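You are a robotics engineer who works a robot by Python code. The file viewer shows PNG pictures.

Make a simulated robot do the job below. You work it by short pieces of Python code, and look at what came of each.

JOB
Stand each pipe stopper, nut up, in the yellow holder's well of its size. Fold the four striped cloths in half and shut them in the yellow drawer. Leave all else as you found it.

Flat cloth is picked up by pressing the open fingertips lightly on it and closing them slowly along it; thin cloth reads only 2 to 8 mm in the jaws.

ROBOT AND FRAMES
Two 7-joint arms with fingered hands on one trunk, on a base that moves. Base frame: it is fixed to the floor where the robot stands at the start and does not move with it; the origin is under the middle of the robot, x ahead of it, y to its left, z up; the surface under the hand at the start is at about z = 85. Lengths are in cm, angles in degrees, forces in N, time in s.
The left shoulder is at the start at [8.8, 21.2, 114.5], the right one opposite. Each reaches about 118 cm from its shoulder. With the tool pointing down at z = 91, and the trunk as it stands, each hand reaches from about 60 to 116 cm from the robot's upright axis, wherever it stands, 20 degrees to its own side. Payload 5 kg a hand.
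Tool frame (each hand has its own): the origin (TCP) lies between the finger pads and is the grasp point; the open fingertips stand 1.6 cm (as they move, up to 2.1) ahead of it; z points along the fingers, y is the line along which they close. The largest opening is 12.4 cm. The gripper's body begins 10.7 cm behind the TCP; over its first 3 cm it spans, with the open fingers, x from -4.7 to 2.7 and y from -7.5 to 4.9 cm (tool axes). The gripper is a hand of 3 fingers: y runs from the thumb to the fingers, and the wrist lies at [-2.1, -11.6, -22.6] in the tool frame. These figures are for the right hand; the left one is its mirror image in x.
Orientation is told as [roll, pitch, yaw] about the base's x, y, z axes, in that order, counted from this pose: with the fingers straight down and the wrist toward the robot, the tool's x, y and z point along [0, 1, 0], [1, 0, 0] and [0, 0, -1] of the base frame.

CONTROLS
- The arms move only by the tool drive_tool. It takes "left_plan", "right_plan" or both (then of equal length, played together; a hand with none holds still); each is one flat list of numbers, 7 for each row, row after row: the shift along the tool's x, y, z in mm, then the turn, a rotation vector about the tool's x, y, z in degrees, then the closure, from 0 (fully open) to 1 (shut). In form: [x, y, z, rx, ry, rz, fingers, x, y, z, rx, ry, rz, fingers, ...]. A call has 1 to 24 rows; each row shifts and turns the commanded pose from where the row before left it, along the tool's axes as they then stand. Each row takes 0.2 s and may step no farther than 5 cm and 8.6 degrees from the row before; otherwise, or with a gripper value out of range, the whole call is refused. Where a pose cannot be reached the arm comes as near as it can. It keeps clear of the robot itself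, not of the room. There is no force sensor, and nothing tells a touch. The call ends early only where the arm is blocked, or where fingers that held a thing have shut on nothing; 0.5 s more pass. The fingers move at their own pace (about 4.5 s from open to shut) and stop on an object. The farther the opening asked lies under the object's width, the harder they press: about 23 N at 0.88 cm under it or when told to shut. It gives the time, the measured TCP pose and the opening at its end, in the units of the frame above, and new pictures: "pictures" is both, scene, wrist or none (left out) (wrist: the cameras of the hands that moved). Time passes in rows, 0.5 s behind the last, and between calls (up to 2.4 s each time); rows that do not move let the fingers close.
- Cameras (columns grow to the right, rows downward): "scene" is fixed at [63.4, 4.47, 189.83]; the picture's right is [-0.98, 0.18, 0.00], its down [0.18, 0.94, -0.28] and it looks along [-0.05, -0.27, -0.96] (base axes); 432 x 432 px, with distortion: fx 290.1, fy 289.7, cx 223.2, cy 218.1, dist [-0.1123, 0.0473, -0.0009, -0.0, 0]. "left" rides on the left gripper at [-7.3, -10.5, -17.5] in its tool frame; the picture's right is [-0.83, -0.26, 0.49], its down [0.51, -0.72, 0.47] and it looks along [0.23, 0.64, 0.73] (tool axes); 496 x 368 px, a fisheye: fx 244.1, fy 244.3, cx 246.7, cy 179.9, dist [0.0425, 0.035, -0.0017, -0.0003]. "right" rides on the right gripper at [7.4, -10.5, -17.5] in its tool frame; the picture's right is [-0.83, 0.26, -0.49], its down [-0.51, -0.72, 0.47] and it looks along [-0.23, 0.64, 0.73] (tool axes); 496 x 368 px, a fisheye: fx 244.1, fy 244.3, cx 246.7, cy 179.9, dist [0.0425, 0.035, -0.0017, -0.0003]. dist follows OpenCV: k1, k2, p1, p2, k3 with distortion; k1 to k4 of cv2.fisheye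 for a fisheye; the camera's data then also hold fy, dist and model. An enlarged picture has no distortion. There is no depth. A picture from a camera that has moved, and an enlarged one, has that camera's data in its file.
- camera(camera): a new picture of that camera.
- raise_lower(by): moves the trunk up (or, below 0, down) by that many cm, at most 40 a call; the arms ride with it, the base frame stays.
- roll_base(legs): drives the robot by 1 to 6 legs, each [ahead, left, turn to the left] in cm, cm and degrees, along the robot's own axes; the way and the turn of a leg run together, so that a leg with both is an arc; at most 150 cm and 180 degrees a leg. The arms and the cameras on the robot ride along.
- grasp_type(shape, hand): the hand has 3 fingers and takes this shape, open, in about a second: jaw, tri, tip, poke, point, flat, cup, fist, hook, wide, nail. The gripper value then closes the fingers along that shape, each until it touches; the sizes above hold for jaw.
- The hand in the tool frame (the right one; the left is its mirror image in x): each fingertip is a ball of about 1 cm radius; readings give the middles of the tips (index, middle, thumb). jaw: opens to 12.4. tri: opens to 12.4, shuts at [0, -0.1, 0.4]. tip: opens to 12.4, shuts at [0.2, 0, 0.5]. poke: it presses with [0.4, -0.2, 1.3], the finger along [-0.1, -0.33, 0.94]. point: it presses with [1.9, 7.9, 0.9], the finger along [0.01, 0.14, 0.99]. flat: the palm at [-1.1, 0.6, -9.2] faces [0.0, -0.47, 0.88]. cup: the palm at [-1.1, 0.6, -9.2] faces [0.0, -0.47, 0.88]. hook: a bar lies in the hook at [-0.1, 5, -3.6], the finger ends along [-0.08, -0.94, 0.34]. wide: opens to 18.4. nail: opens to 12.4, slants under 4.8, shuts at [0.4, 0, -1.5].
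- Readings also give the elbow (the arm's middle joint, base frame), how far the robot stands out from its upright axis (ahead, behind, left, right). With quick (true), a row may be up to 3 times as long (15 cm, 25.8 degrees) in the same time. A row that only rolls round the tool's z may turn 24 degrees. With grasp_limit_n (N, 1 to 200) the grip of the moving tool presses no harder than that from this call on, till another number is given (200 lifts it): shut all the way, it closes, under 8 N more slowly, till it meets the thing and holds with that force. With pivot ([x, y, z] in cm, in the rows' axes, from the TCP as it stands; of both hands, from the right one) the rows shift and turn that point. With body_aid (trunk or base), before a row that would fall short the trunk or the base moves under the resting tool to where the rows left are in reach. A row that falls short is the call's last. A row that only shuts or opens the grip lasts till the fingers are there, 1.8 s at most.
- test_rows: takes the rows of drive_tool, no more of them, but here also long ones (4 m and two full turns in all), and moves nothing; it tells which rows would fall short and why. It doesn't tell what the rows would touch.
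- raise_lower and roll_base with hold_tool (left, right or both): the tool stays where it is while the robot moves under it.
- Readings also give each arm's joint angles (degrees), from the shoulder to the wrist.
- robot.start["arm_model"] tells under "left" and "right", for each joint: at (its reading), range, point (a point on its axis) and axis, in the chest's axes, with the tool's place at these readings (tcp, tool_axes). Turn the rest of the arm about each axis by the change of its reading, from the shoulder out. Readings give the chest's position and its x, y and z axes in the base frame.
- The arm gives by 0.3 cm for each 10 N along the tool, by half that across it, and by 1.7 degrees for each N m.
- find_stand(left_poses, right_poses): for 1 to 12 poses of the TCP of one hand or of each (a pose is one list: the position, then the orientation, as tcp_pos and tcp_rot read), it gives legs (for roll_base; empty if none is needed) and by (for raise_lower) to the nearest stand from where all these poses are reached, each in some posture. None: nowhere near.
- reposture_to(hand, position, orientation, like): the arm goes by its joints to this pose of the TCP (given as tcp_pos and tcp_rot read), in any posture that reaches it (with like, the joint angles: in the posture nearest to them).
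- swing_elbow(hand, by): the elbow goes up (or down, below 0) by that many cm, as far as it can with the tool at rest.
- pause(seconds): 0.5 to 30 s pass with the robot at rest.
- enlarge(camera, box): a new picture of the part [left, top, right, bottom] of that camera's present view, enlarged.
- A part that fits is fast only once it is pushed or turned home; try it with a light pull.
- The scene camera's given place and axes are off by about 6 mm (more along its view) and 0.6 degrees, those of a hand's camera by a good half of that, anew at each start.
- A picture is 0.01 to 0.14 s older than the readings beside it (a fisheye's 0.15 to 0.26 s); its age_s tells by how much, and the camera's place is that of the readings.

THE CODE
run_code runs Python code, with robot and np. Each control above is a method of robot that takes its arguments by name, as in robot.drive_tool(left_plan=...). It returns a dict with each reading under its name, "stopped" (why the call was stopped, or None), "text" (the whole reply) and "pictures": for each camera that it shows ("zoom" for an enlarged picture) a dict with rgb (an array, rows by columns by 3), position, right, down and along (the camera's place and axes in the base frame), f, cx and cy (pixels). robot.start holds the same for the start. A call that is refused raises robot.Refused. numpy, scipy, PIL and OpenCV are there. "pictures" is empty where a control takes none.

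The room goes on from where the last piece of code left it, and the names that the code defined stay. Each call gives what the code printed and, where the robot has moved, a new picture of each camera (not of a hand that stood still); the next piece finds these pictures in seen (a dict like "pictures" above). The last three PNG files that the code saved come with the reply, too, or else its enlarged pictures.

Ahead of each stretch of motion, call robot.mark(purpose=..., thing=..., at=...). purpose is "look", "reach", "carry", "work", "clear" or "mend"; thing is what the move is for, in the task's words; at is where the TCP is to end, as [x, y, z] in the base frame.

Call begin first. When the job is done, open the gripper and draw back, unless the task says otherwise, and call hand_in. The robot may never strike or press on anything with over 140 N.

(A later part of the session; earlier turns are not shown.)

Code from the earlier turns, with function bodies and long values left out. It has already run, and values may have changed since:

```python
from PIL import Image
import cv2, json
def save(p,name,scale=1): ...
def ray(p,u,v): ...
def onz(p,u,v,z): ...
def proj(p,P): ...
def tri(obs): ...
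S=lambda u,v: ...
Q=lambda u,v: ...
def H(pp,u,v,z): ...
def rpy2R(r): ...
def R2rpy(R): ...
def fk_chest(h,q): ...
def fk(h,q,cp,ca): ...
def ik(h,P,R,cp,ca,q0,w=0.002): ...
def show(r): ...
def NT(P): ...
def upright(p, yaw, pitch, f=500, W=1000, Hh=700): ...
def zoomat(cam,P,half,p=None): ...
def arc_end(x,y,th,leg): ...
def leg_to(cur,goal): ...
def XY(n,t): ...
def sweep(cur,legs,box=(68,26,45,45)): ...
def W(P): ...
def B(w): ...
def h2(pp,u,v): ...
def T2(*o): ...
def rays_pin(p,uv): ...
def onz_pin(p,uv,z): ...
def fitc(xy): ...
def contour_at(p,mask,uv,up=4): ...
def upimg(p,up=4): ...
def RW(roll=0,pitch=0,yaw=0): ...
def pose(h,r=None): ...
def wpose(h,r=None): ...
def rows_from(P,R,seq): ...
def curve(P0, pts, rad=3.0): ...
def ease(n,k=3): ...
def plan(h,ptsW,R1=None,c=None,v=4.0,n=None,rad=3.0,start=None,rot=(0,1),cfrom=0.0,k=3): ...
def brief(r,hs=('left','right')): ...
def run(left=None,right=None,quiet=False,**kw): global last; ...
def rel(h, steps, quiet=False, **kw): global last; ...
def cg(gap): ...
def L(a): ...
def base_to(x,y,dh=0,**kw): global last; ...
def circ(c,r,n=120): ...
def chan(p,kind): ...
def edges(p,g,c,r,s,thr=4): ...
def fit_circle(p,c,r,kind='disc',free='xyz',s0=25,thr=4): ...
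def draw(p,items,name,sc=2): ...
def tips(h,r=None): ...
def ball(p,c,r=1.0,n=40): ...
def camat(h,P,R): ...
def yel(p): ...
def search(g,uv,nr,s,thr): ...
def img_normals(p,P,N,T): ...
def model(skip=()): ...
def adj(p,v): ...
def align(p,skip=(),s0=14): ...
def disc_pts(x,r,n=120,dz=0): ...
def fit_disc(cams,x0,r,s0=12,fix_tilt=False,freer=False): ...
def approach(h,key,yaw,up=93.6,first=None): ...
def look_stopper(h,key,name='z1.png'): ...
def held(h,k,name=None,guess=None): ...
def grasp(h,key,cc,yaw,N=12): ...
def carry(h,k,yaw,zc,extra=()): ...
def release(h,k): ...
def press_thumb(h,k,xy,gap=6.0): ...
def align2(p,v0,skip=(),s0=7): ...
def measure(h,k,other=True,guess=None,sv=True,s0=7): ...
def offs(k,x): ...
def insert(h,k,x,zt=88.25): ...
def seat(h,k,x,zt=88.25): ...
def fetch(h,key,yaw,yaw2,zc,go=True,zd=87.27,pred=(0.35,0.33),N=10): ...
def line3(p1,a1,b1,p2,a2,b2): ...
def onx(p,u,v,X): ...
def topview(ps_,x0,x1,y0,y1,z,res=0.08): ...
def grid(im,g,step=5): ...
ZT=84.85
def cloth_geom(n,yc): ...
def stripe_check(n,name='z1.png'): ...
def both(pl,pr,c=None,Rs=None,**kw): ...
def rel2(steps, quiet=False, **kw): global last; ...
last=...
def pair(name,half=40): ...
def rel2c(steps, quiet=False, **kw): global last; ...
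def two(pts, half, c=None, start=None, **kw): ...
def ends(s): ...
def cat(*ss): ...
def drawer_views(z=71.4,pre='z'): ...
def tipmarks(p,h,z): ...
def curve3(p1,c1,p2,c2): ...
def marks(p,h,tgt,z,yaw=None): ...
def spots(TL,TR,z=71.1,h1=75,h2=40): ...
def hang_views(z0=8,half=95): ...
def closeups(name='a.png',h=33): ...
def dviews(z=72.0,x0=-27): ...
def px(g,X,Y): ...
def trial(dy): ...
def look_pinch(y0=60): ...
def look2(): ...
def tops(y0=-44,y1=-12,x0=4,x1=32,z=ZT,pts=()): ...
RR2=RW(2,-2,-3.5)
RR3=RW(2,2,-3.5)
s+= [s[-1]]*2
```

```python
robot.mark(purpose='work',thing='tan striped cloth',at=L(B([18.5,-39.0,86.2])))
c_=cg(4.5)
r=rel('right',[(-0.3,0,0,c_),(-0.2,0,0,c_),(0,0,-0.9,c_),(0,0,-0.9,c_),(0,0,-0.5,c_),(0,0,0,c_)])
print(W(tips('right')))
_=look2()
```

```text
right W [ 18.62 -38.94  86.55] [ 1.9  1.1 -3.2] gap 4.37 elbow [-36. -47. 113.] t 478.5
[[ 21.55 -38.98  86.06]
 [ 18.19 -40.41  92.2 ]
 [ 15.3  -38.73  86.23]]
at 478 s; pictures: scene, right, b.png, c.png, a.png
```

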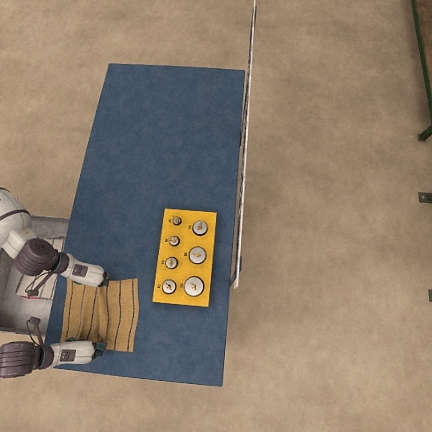

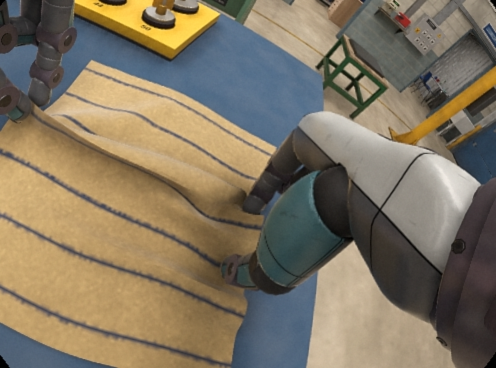

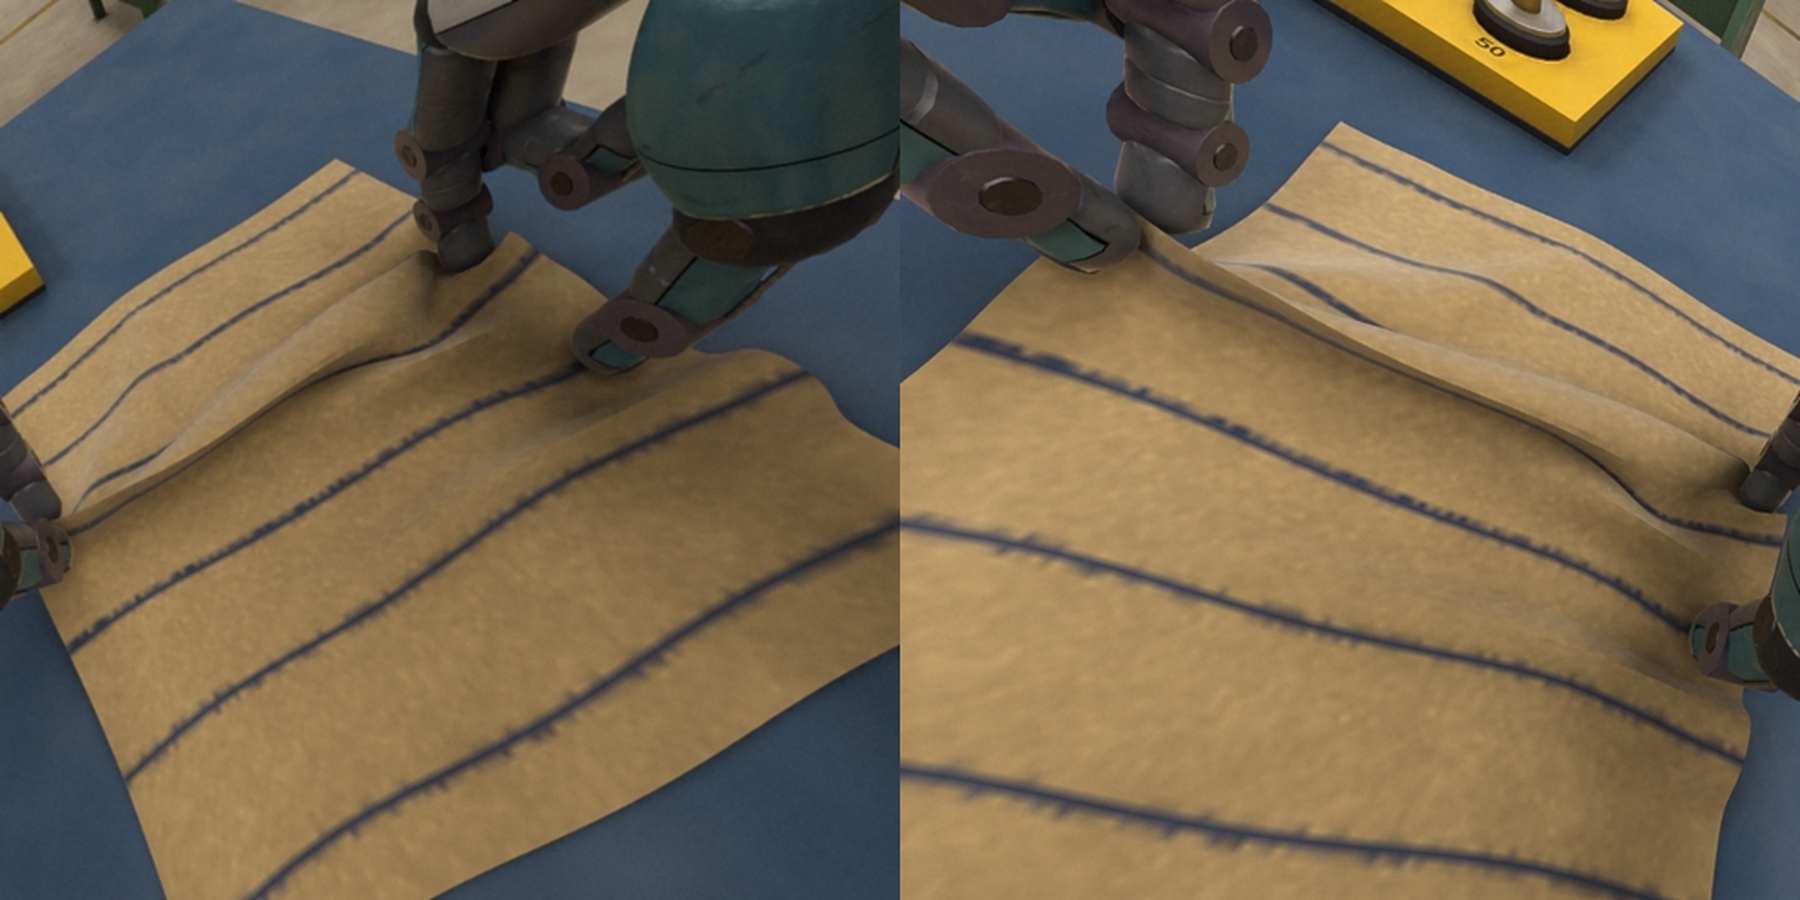

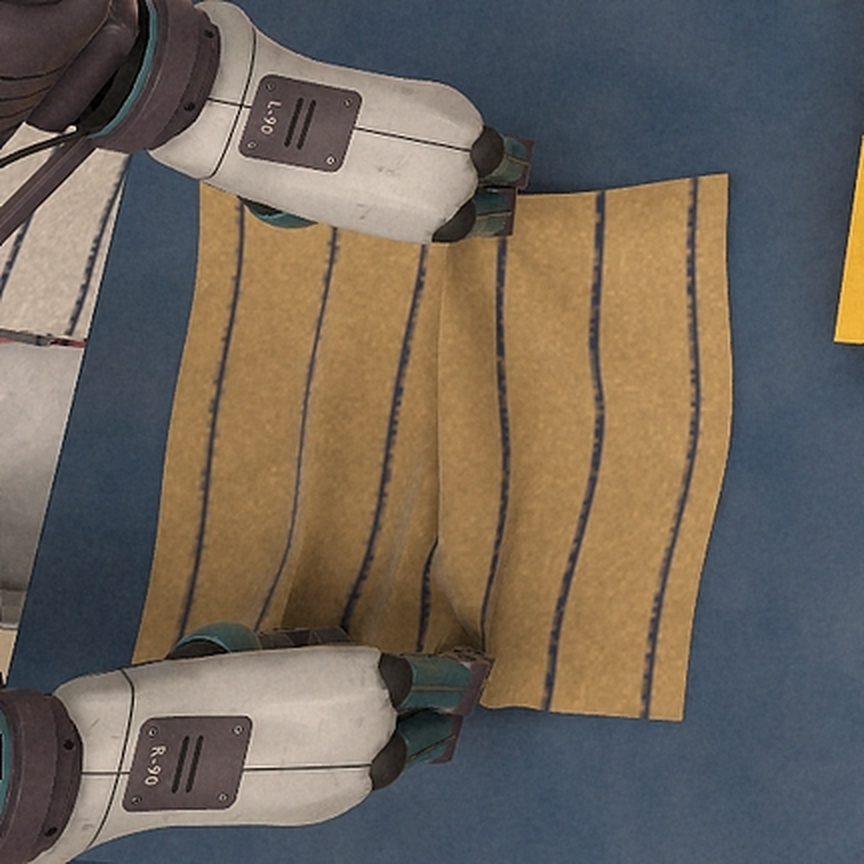

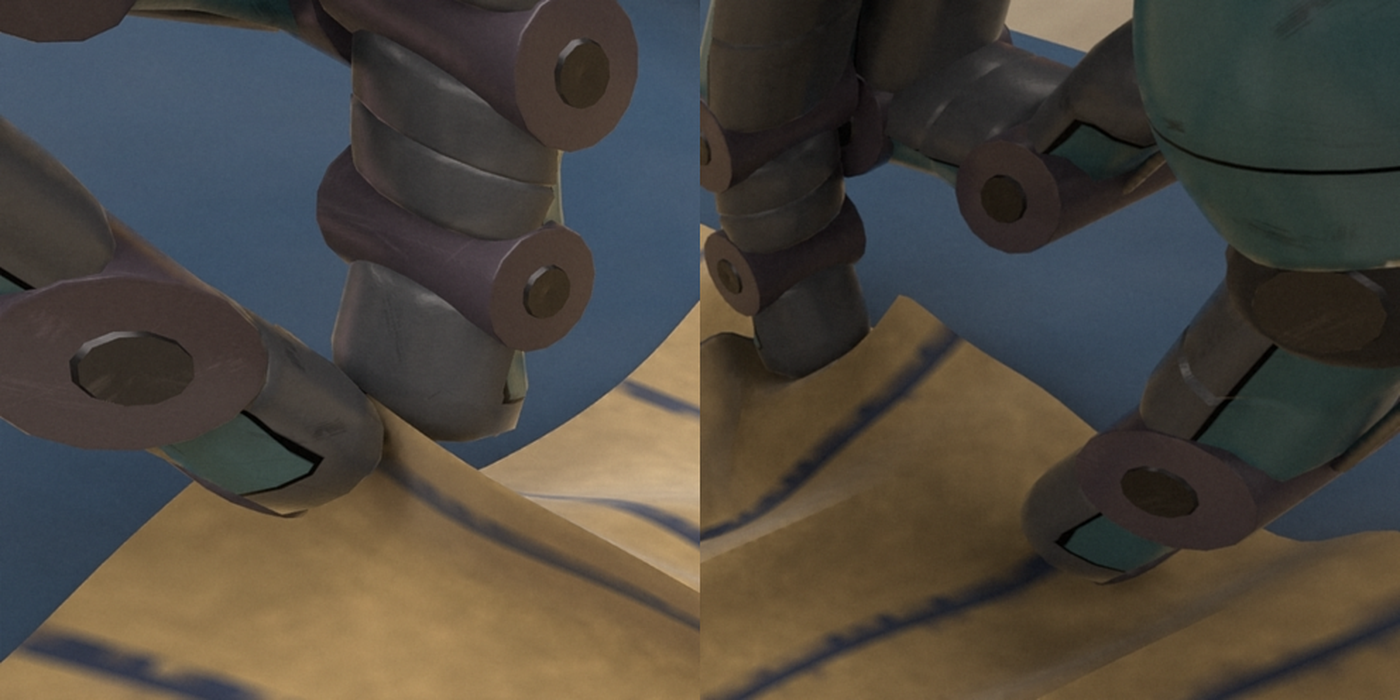

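```python
r=rel('right',[(0,0,0,cg(g_)) for g_ in (4.0,3.6,3.2,2.8,2.4,2.0)])
print(W(tips('right')))
_=look2()
```

```text
right W [ 18.71 -38.98  86.44] [ 1.9  1.5 -3.2] gap 1.48 elbow [-36. -47. 113.] t 480.8
[[ 19.96 -38.7   85.97]
 [ 18.3  -40.44  93.34]
 [ 17.21 -38.83  86.19]]
at 481 s; pictures: scene, right, b.png, c.png, a.png
```

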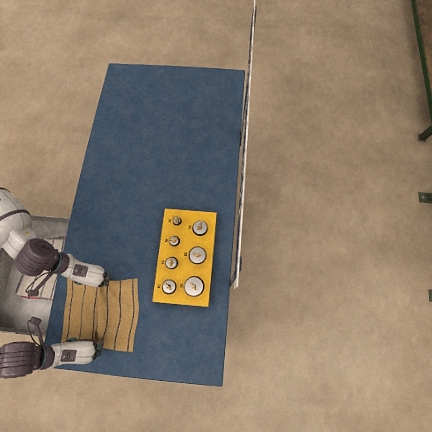

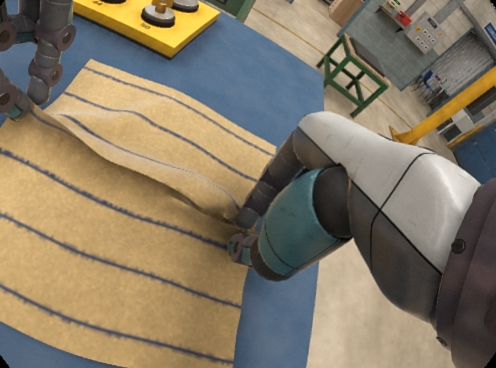

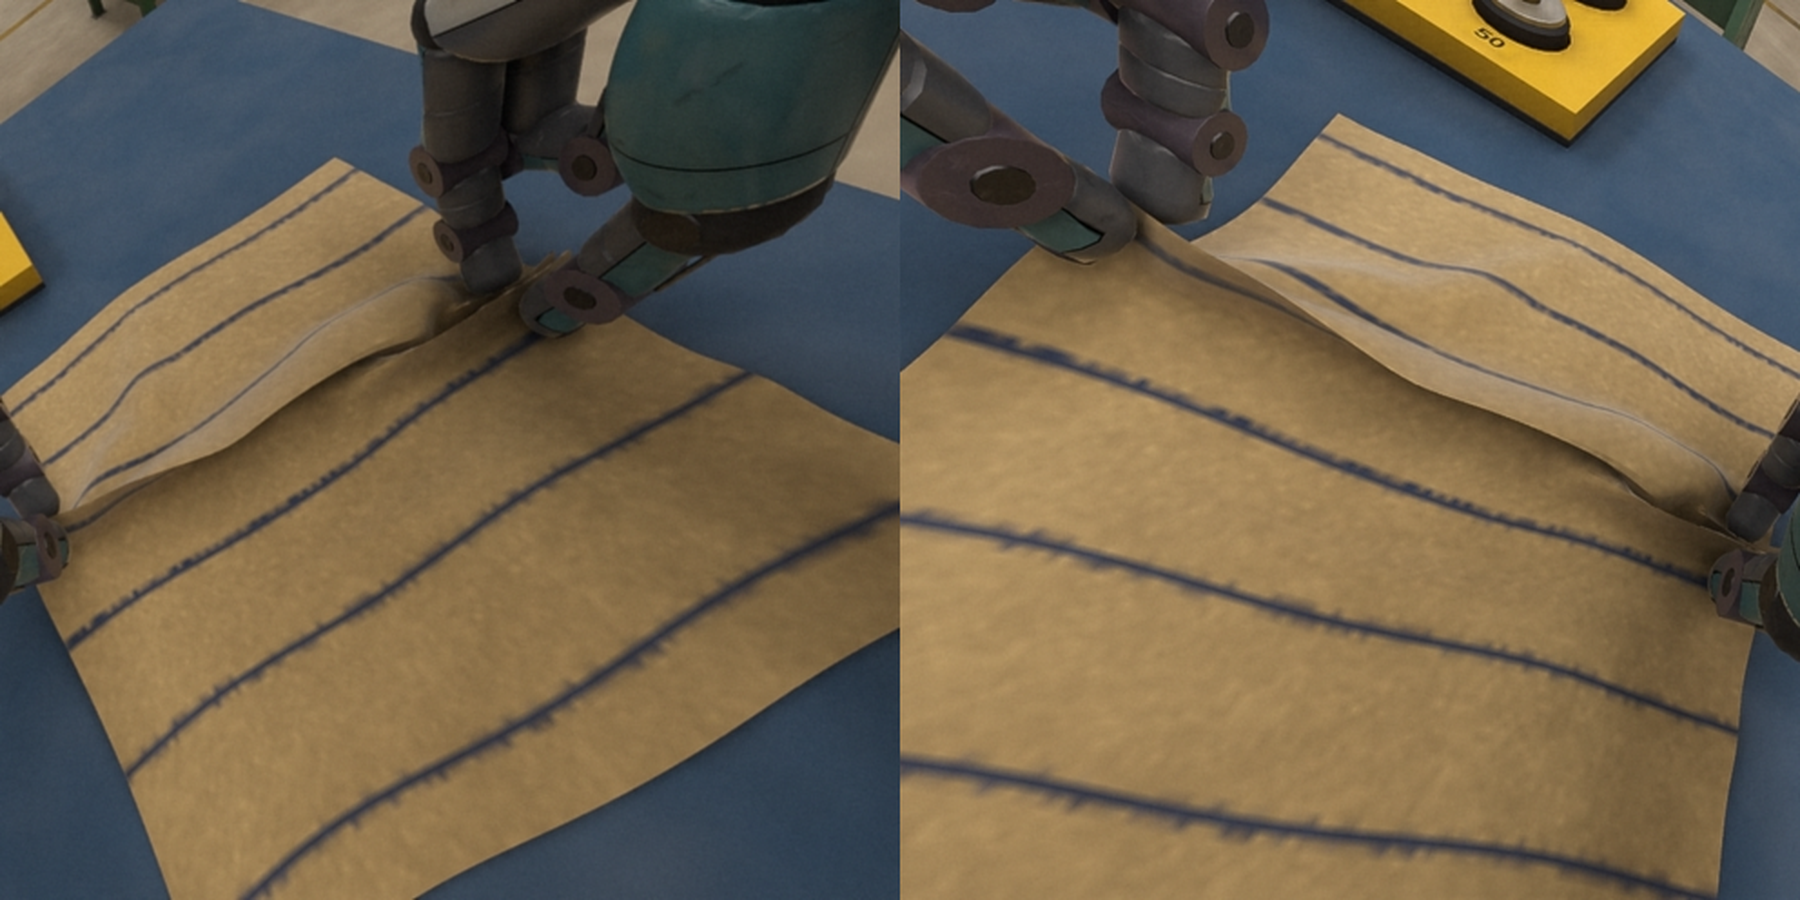

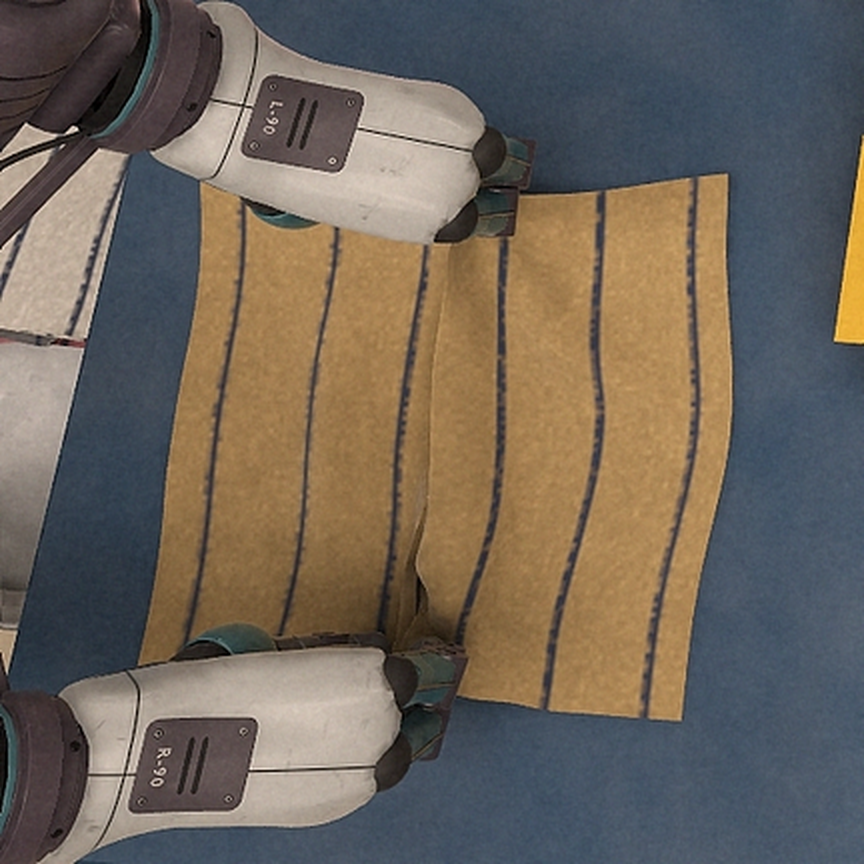

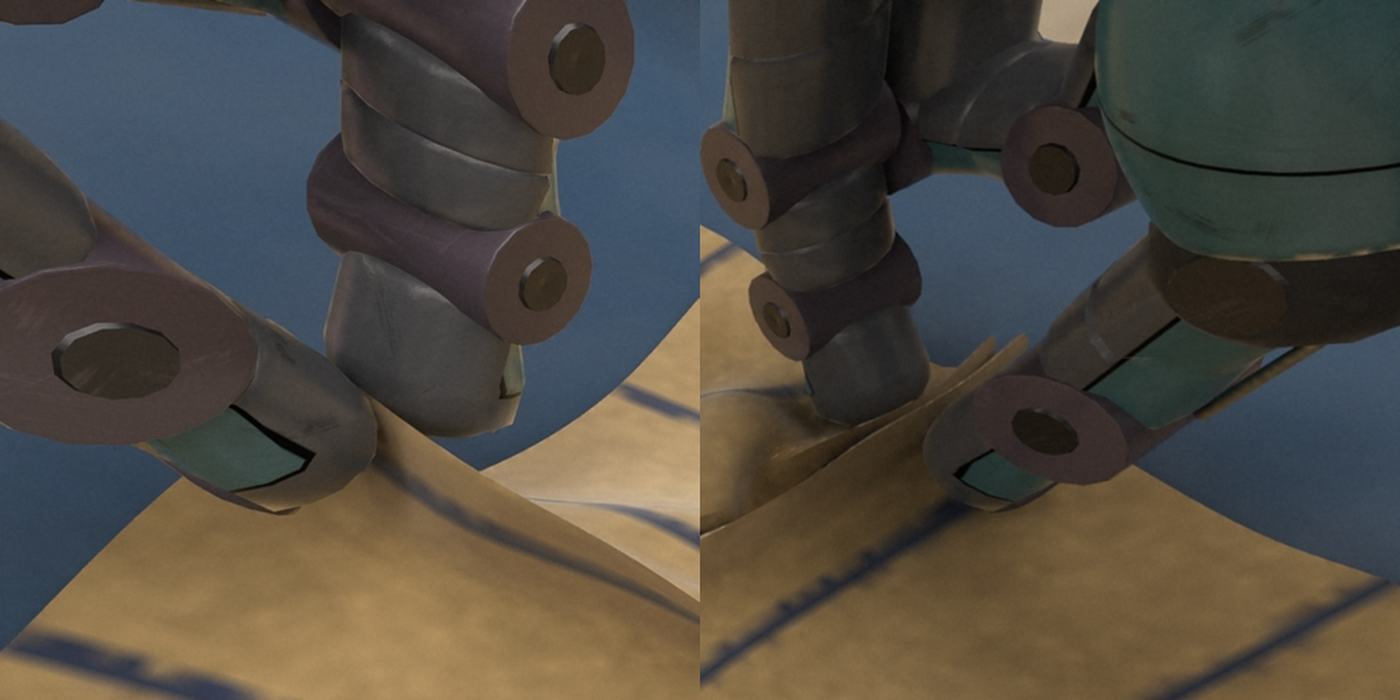

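```python
r=rel('right',[(0,0,0,cg(1.2)),(0,0,0,1.0),(0,0,0,1.0)],grasp_limit_n=14)
print(W(tips('right')))
r=rel('right',[(0,0,0.8,1.0),(0,0,1.0,1.0),(0,0,0.9,1.0),(0,0,0.5,1.0)])
print(W(tips('right')))
_=look2()
```

```text
right W [ 18.76 -39.01  86.43] [ 1.9  1.4 -3.3] gap 1.26 elbow [-36. -47. 113.] t 481.9
[[ 19.81 -38.71  86.  ]
 [ 18.58 -40.42  93.36]
 [ 17.72 -38.84  86.18]]
right W [ 18.56 -38.99  89.08] [ 1.8  2.  -3.3] gap 0.81 elbow [-36. -48. 114.] t 483.9
[[ 19.6  -38.72  88.67]
 [ 18.44 -40.32  96.17]
 [ 17.49 -38.83  88.87]]
at 485 s; pictures: scene, right, b.png, c.png, a.png
```

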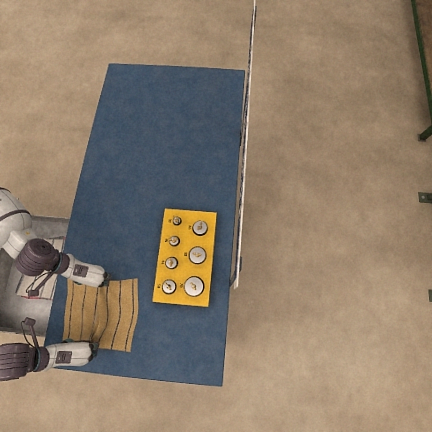

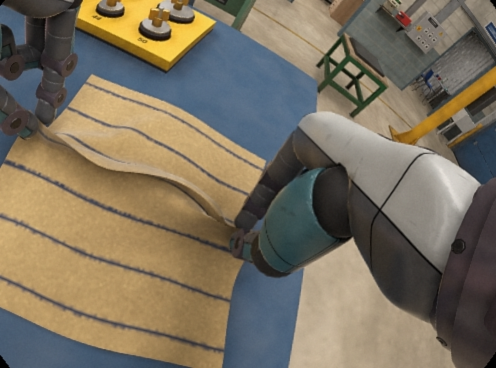

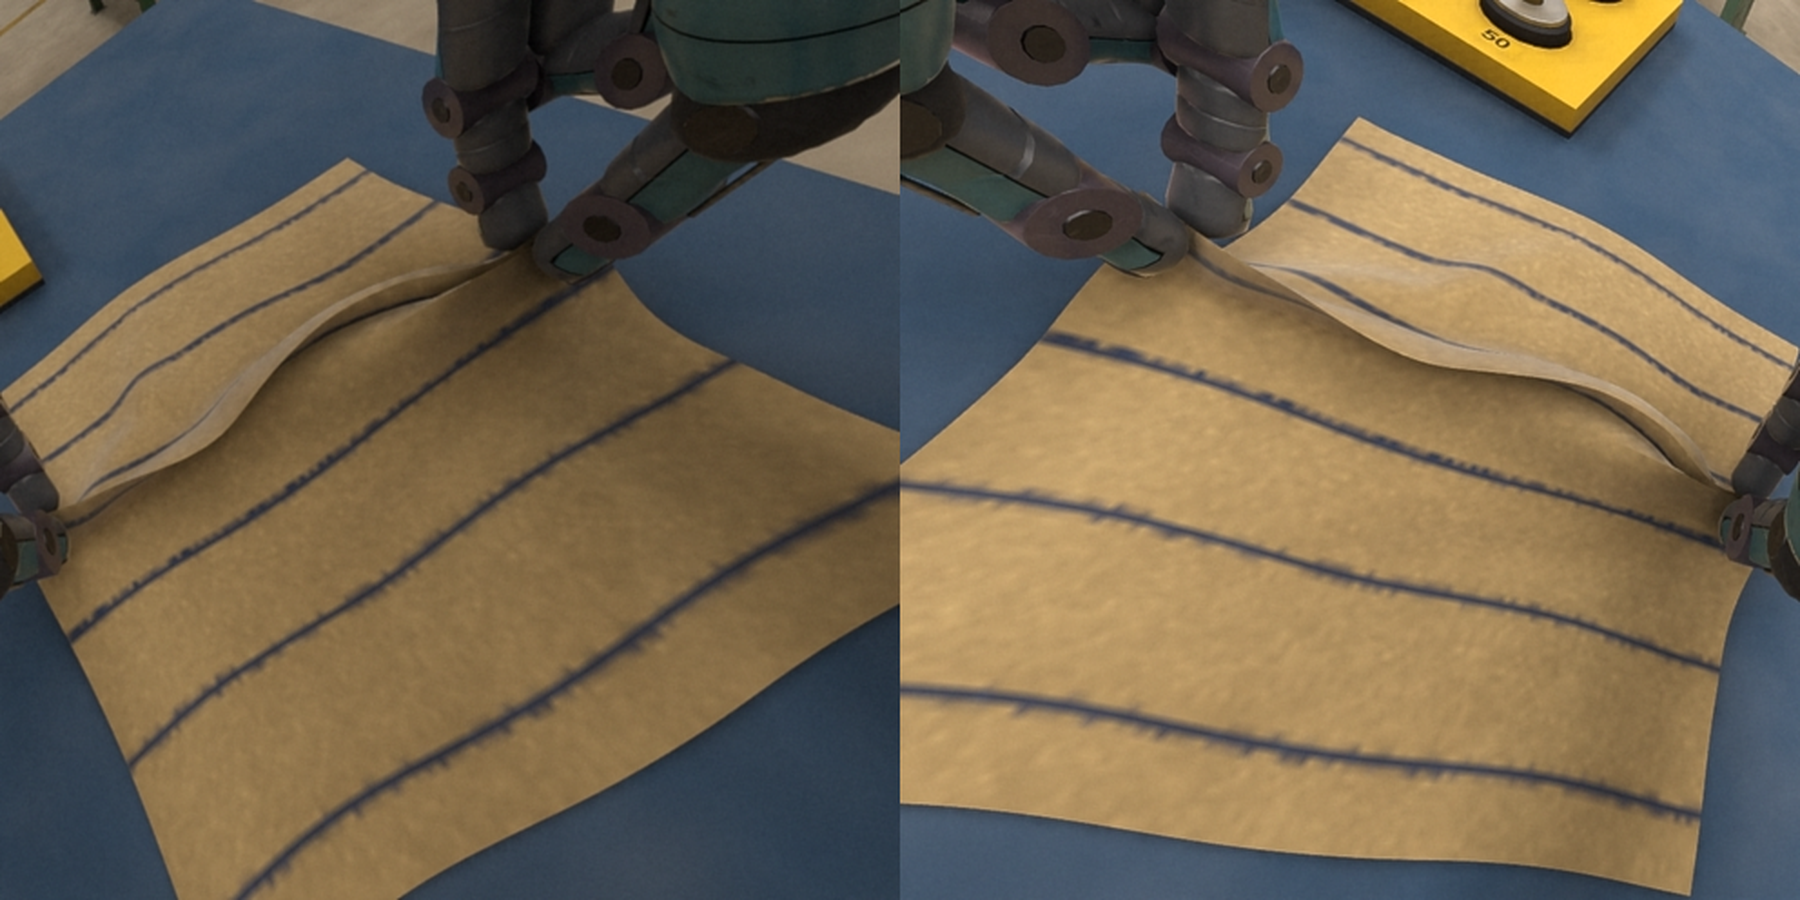

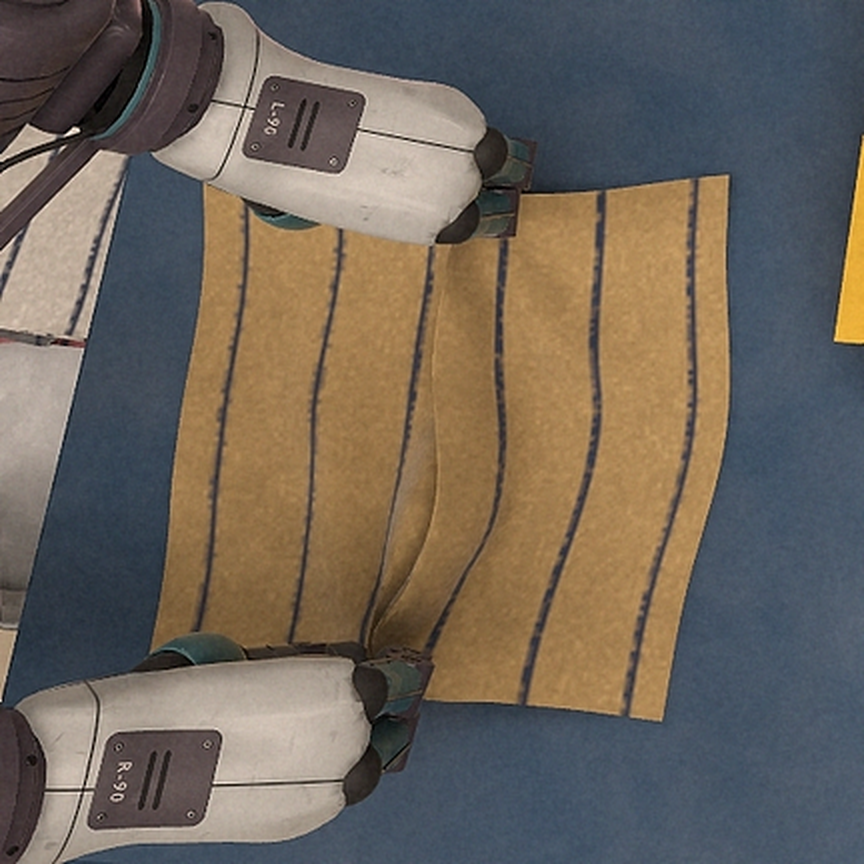

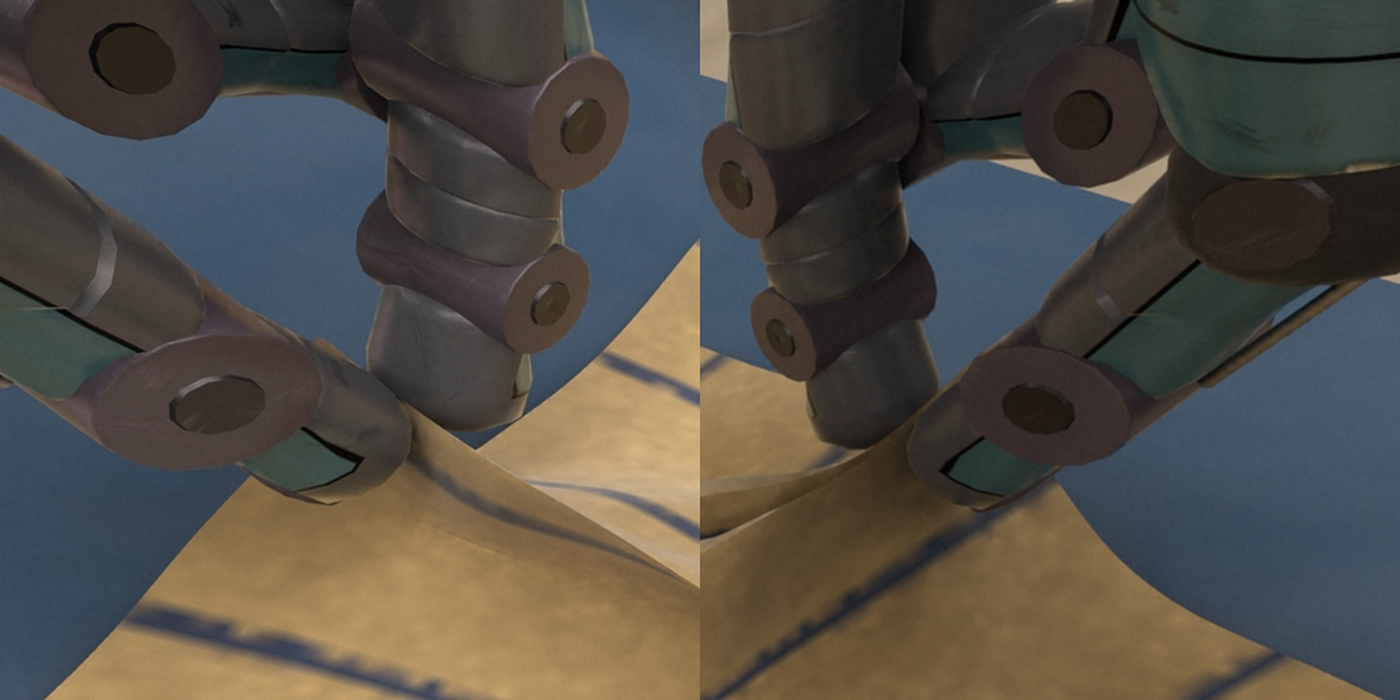

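```python
a,b,c=_
def hems():
    a=zoomat('left',B([18,-26,ZT]),200); b=zoomat('right',B([18,-30,ZT]),200); c=zoomat('scene',B([18,-28,ZT]),56)
    ims=[]
    for p in (a,c,b):
        im,g=topview(p,1,36,-44,-12,ZT,0.055); im=grid(im,g,2)
        for h in ('left','right'):
            T=W(tips(h))[[0,2]].mean(0); cv2.circle(im,px(g,*T[:2]),4,(0,255,0),1)
        ims.append(im)
    Image.fromarray(np.hstack(ims)).save('c.png'); return a,b,c
a,b,c=hems()
z1=zoomat('left',pose('right')[0]+np.array([0,0,-0.8]),24); z2=zoomat('right',pose('right')[0]+np.array([0,0,-0.8]),40)
Image.fromarray(np.hstack([z1['rgb'],z2['rgb']])).resize((1400,700),Image.LANCZOS).save('a.png')
```

```text
at 485 s; pictures: c.png, a.png
```

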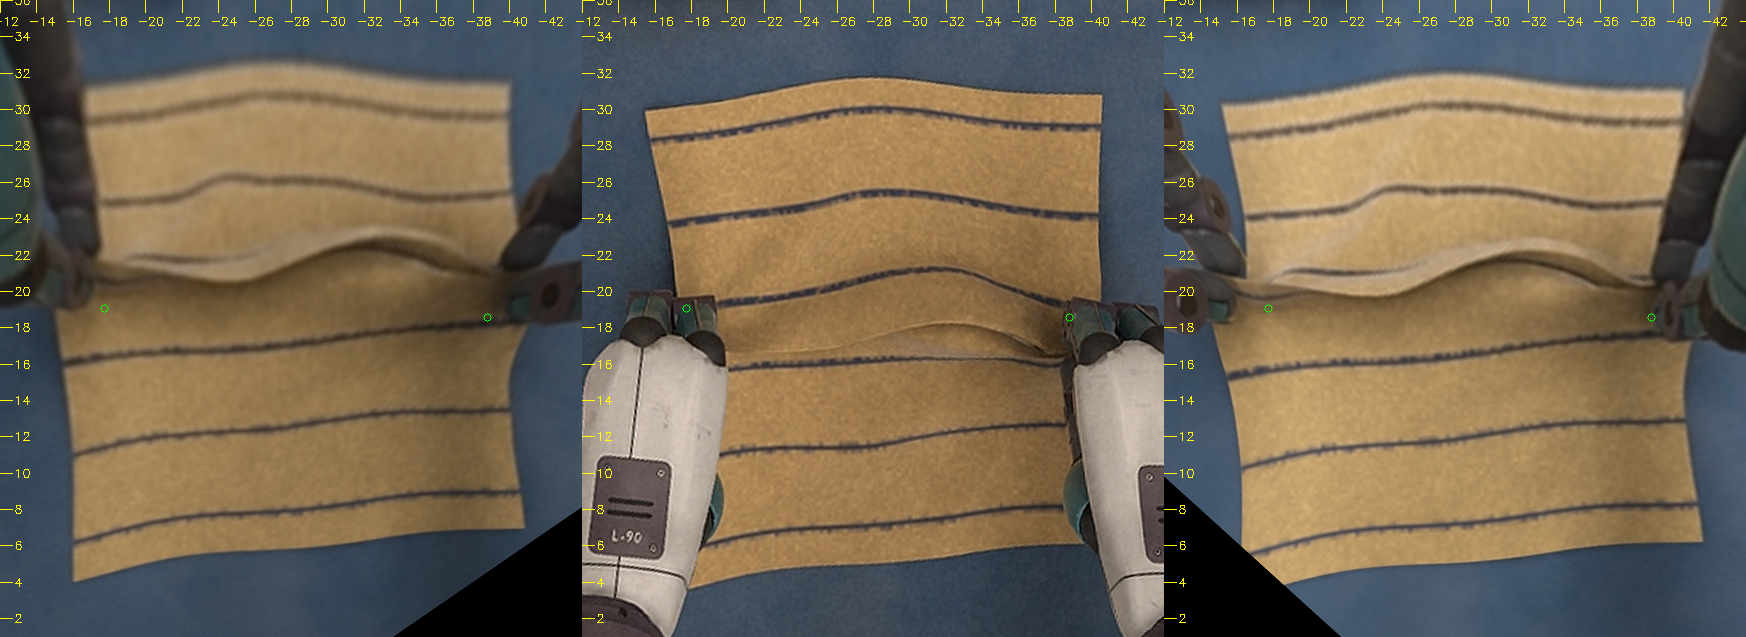

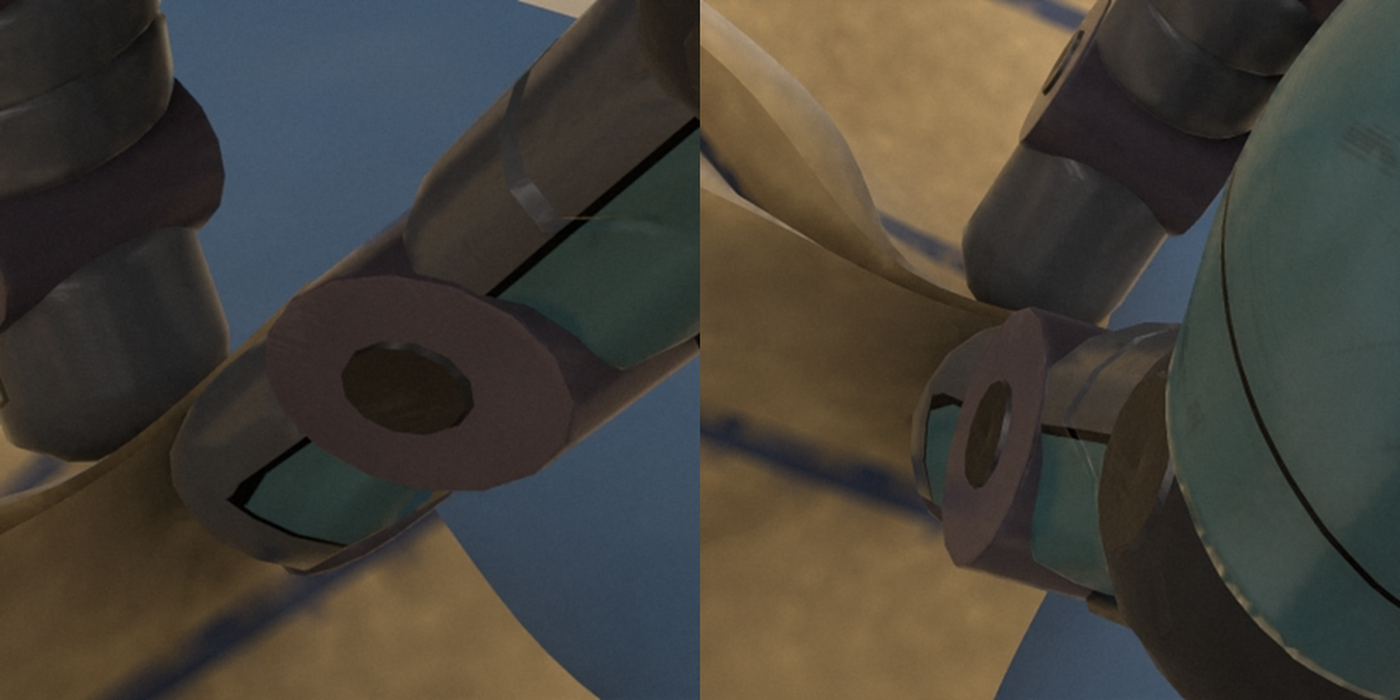

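```python
robot.mark(purpose='mend',thing='tan striped cloth',at=L(B([17.9,-17.4,86.1])))
RL2=RW(-2,-1.0,-3.5); c_=cg(4.3)
P0,R0=pose('left')
seq=[(B([19.0,-17.4,89.0]),R0,cg(2.0)),(B([18.5,-17.4,89.0]),RL2,cg(3.2)),(B([17.95,-17.4,89.0]),RL2,c_),(B([17.9,-17.4,88.6]),RL2,c_),(B([17.9,-17.4,87.7]),RL2,c_),(B([17.9,-17.4,86.7]),RL2,c_),(B([17.9,-17.4,85.85]),RL2,c_)]
r=run(left=seq,grasp_limit_n=200)
print(W(tips('left')),W(tips('right')),last['right_finger_gap'])
_=look2()
```

```text
Traceback (most recent call last):
  File "code203", line 5, in <module>
    r=run(left=seq,grasp_limit_n=200)
  File "code25", line 52, in run
    r=robot.drive_tool(**{h+'_plan':[float(x) for x in rows[h][i:i+24].ravel()] for h in rows},**kw); last=r
Refused: row 1 steps farther than a row can; nothing moved
at 485 s; pictures: scene
```

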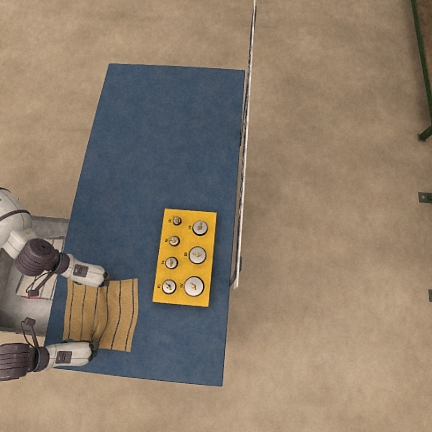

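```python
R0=np.array([[0,1,0],[1,0,0],[0,0,-1.]])
print(wpose('left'),wpose('right'))
RL2=RW(-2,-1.0,-3.5); c_=cg(4.3); Rnow=pose('left')[1]
seq=[(B([19.0,-17.4,89.0]),Rnow,cg(2.0)),(B([18.5,-17.4,89.0]),RL2,cg(3.2)),(B([17.95,-17.4,89.0]),RL2,c_),(B([17.9,-17.4,88.6]),RL2,c_),(B([17.9,-17.4,87.7]),RL2,c_),(B([17.9,-17.4,86.7]),RL2,c_),(B([17.9,-17.4,85.85]),RL2,c_)]
rows=rows_from(*pose('left'),seq); print(rows.round(2))
assert np.abs(rows[:,:3]).max()<12 and np.abs(rows[:,3:6]).max()<2
r=run(left=seq,grasp_limit_n=200)
print(W(tips('left')),W(tips('right')),last['right_finger_gap'])
_=look2()
```

```text
(array([ 19.17, -17.48,  88.96]), array([-2.1, -0.2, -3.8])) (array([ 18.56, -38.99,  89.08]), array([ 1.8,  2. , -3.3]))
[[ 0.63 -1.7  -0.43  0.    0.    0.    0.84]
 [-0.33 -4.99 -0.01 -0.81  0.1  -0.27  0.74]
 [-0.34 -5.49 -0.08  0.    0.    0.    0.65]
 [ 0.11 -0.57  3.99  0.    0.    0.    0.65]
 [ 0.31 -0.16  8.99  0.    0.    0.    0.65]
 [ 0.35 -0.17  9.99  0.    0.    0.    0.65]
 [ 0.3  -0.15  8.49  0.    0.    0.    0.65]]
left W [ 17.87 -17.4   86.25] [-2.1 -0.8 -3.6] gap 4.37 elbow [-29.  12. 118.] t 487.3
[[ 21.12 -17.67  85.8 ]
 [ 17.52 -15.91  91.92]
 [ 14.85 -17.03  85.88]] [[ 19.46 -38.72  88.61]
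 [ 18.3  -40.32  96.11]
 [ 17.34 -38.82  88.81]] 0.81
at 487 s; pictures: scene, left, b.png, c.png, a.png
```

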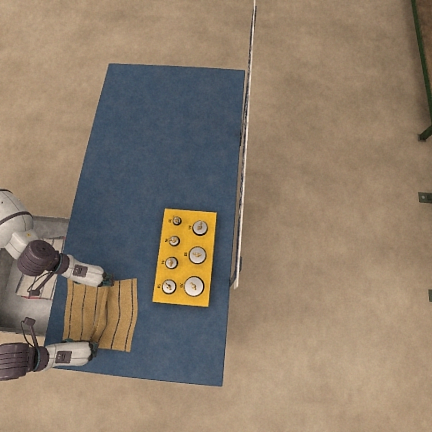

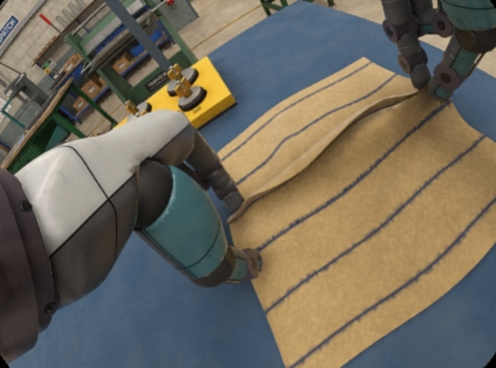

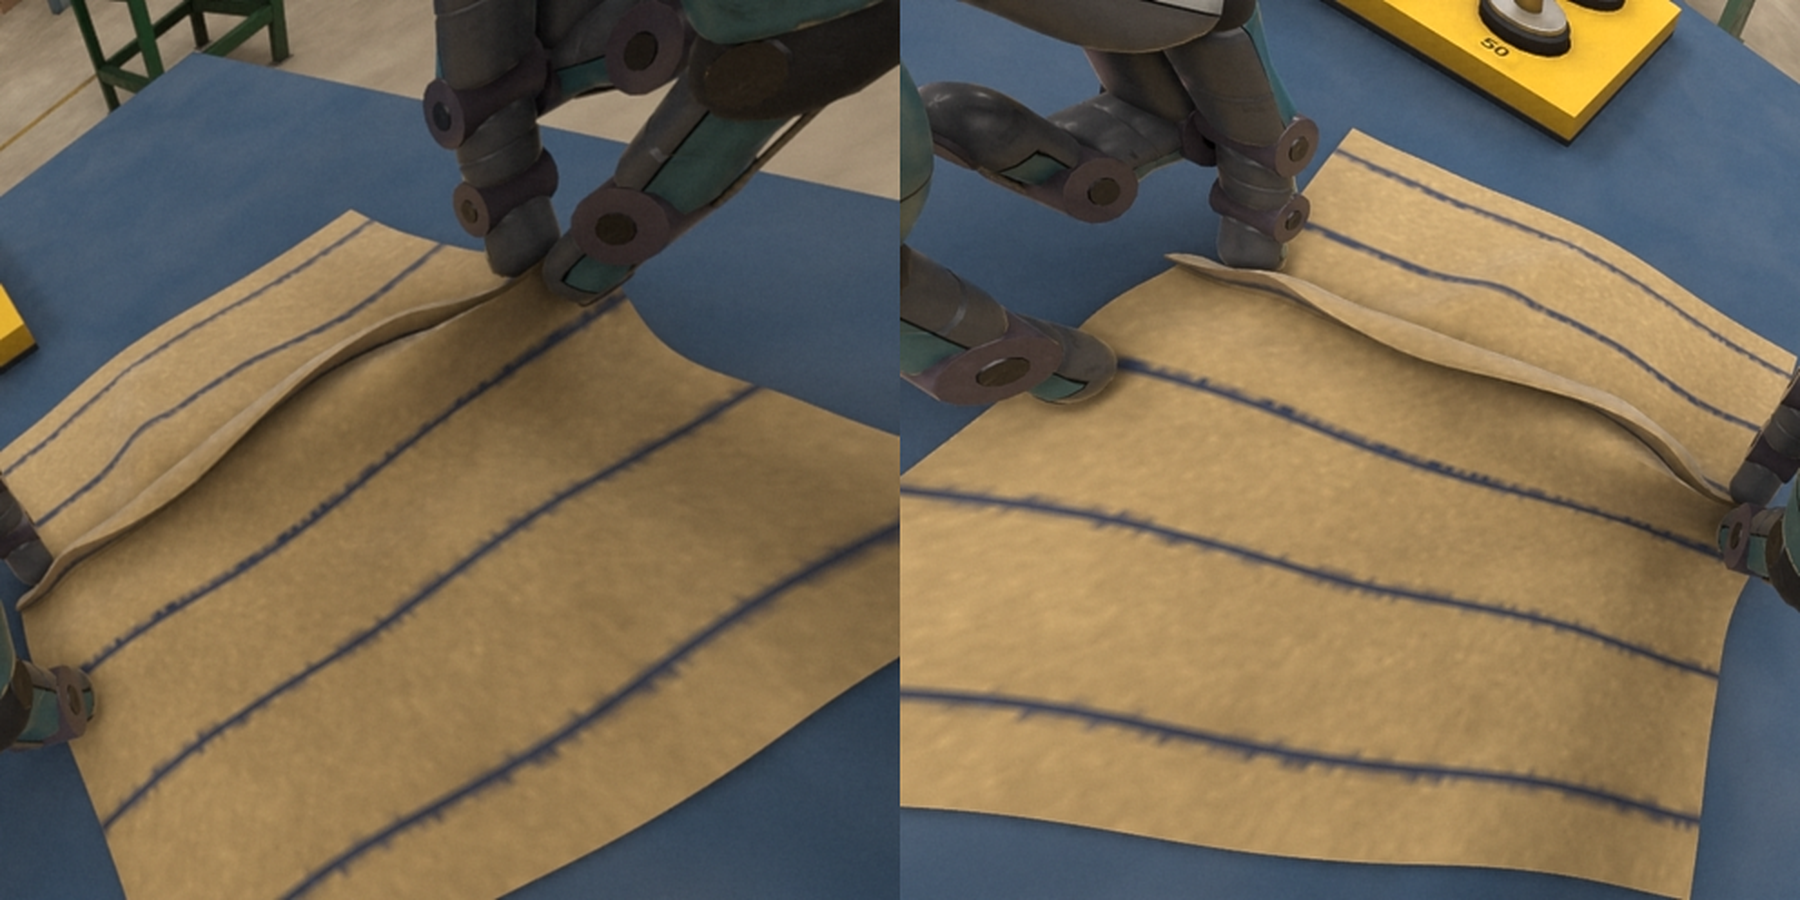

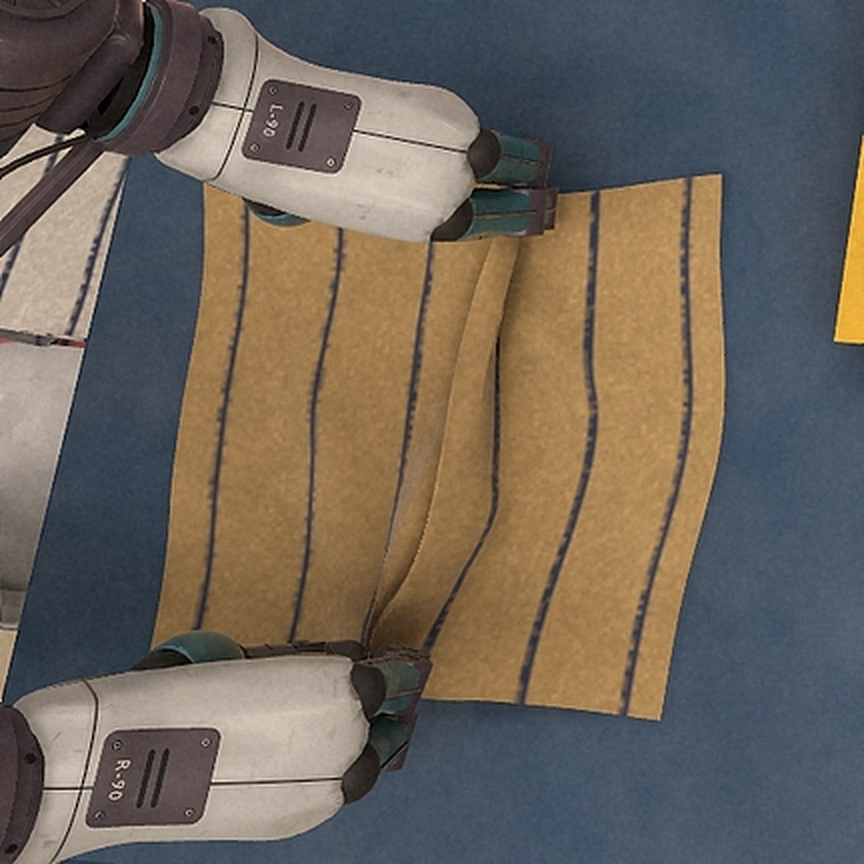

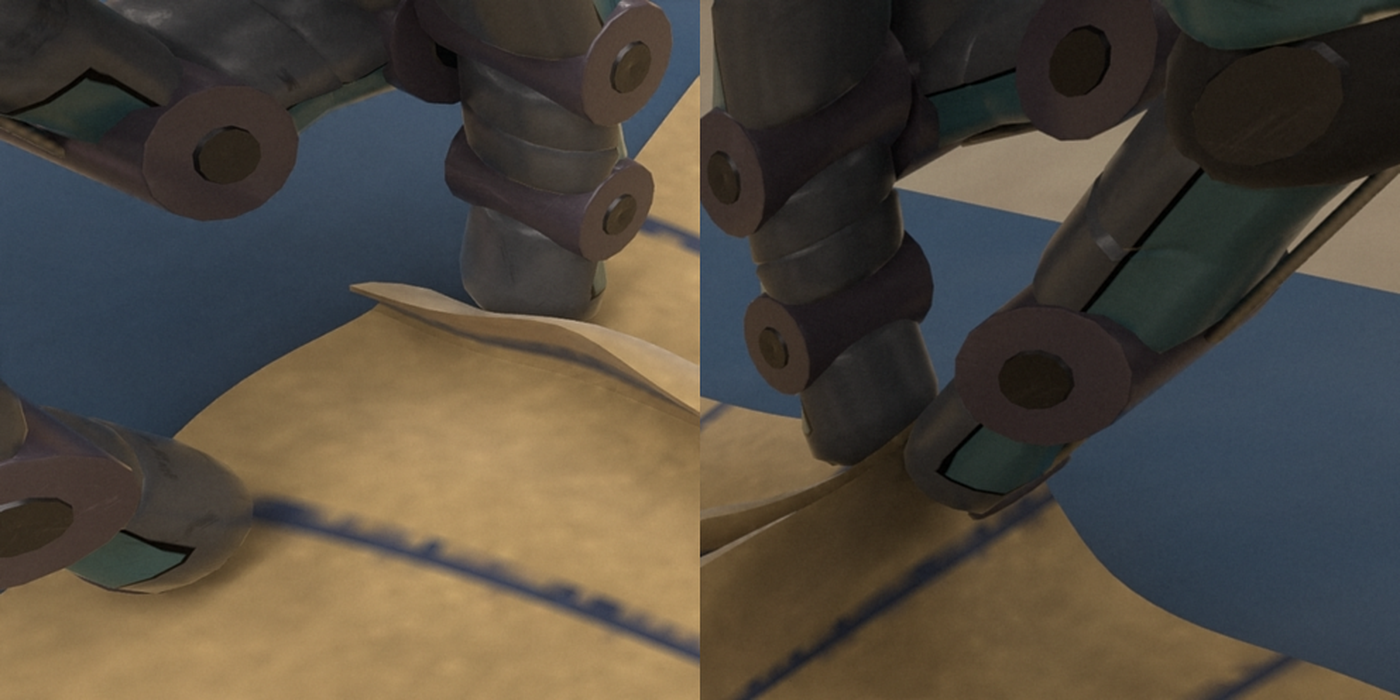

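```python
robot.mark(purpose='work',thing='tan striped cloth',at=L(B([17.9,-17.4,86.1])))
r=rel('left',[(0,0,0,cg(g_)) for g_ in (3.9,3.5,3.1,2.7,2.3,1.9)])
print(W(tips('left')))
_=look2()
```

```text
left W [ 17.83 -17.5   86.11] [-2.1 -0.9 -3.5] gap 1.51 elbow [-29.  12. 118.] t 489.4
[[ 19.13 -17.86  85.69]
 [ 17.56 -16.05  93.24]
 [ 16.58 -17.49  85.89]]
at 489 s; pictures: scene, left, b.png, c.png, a.png
```

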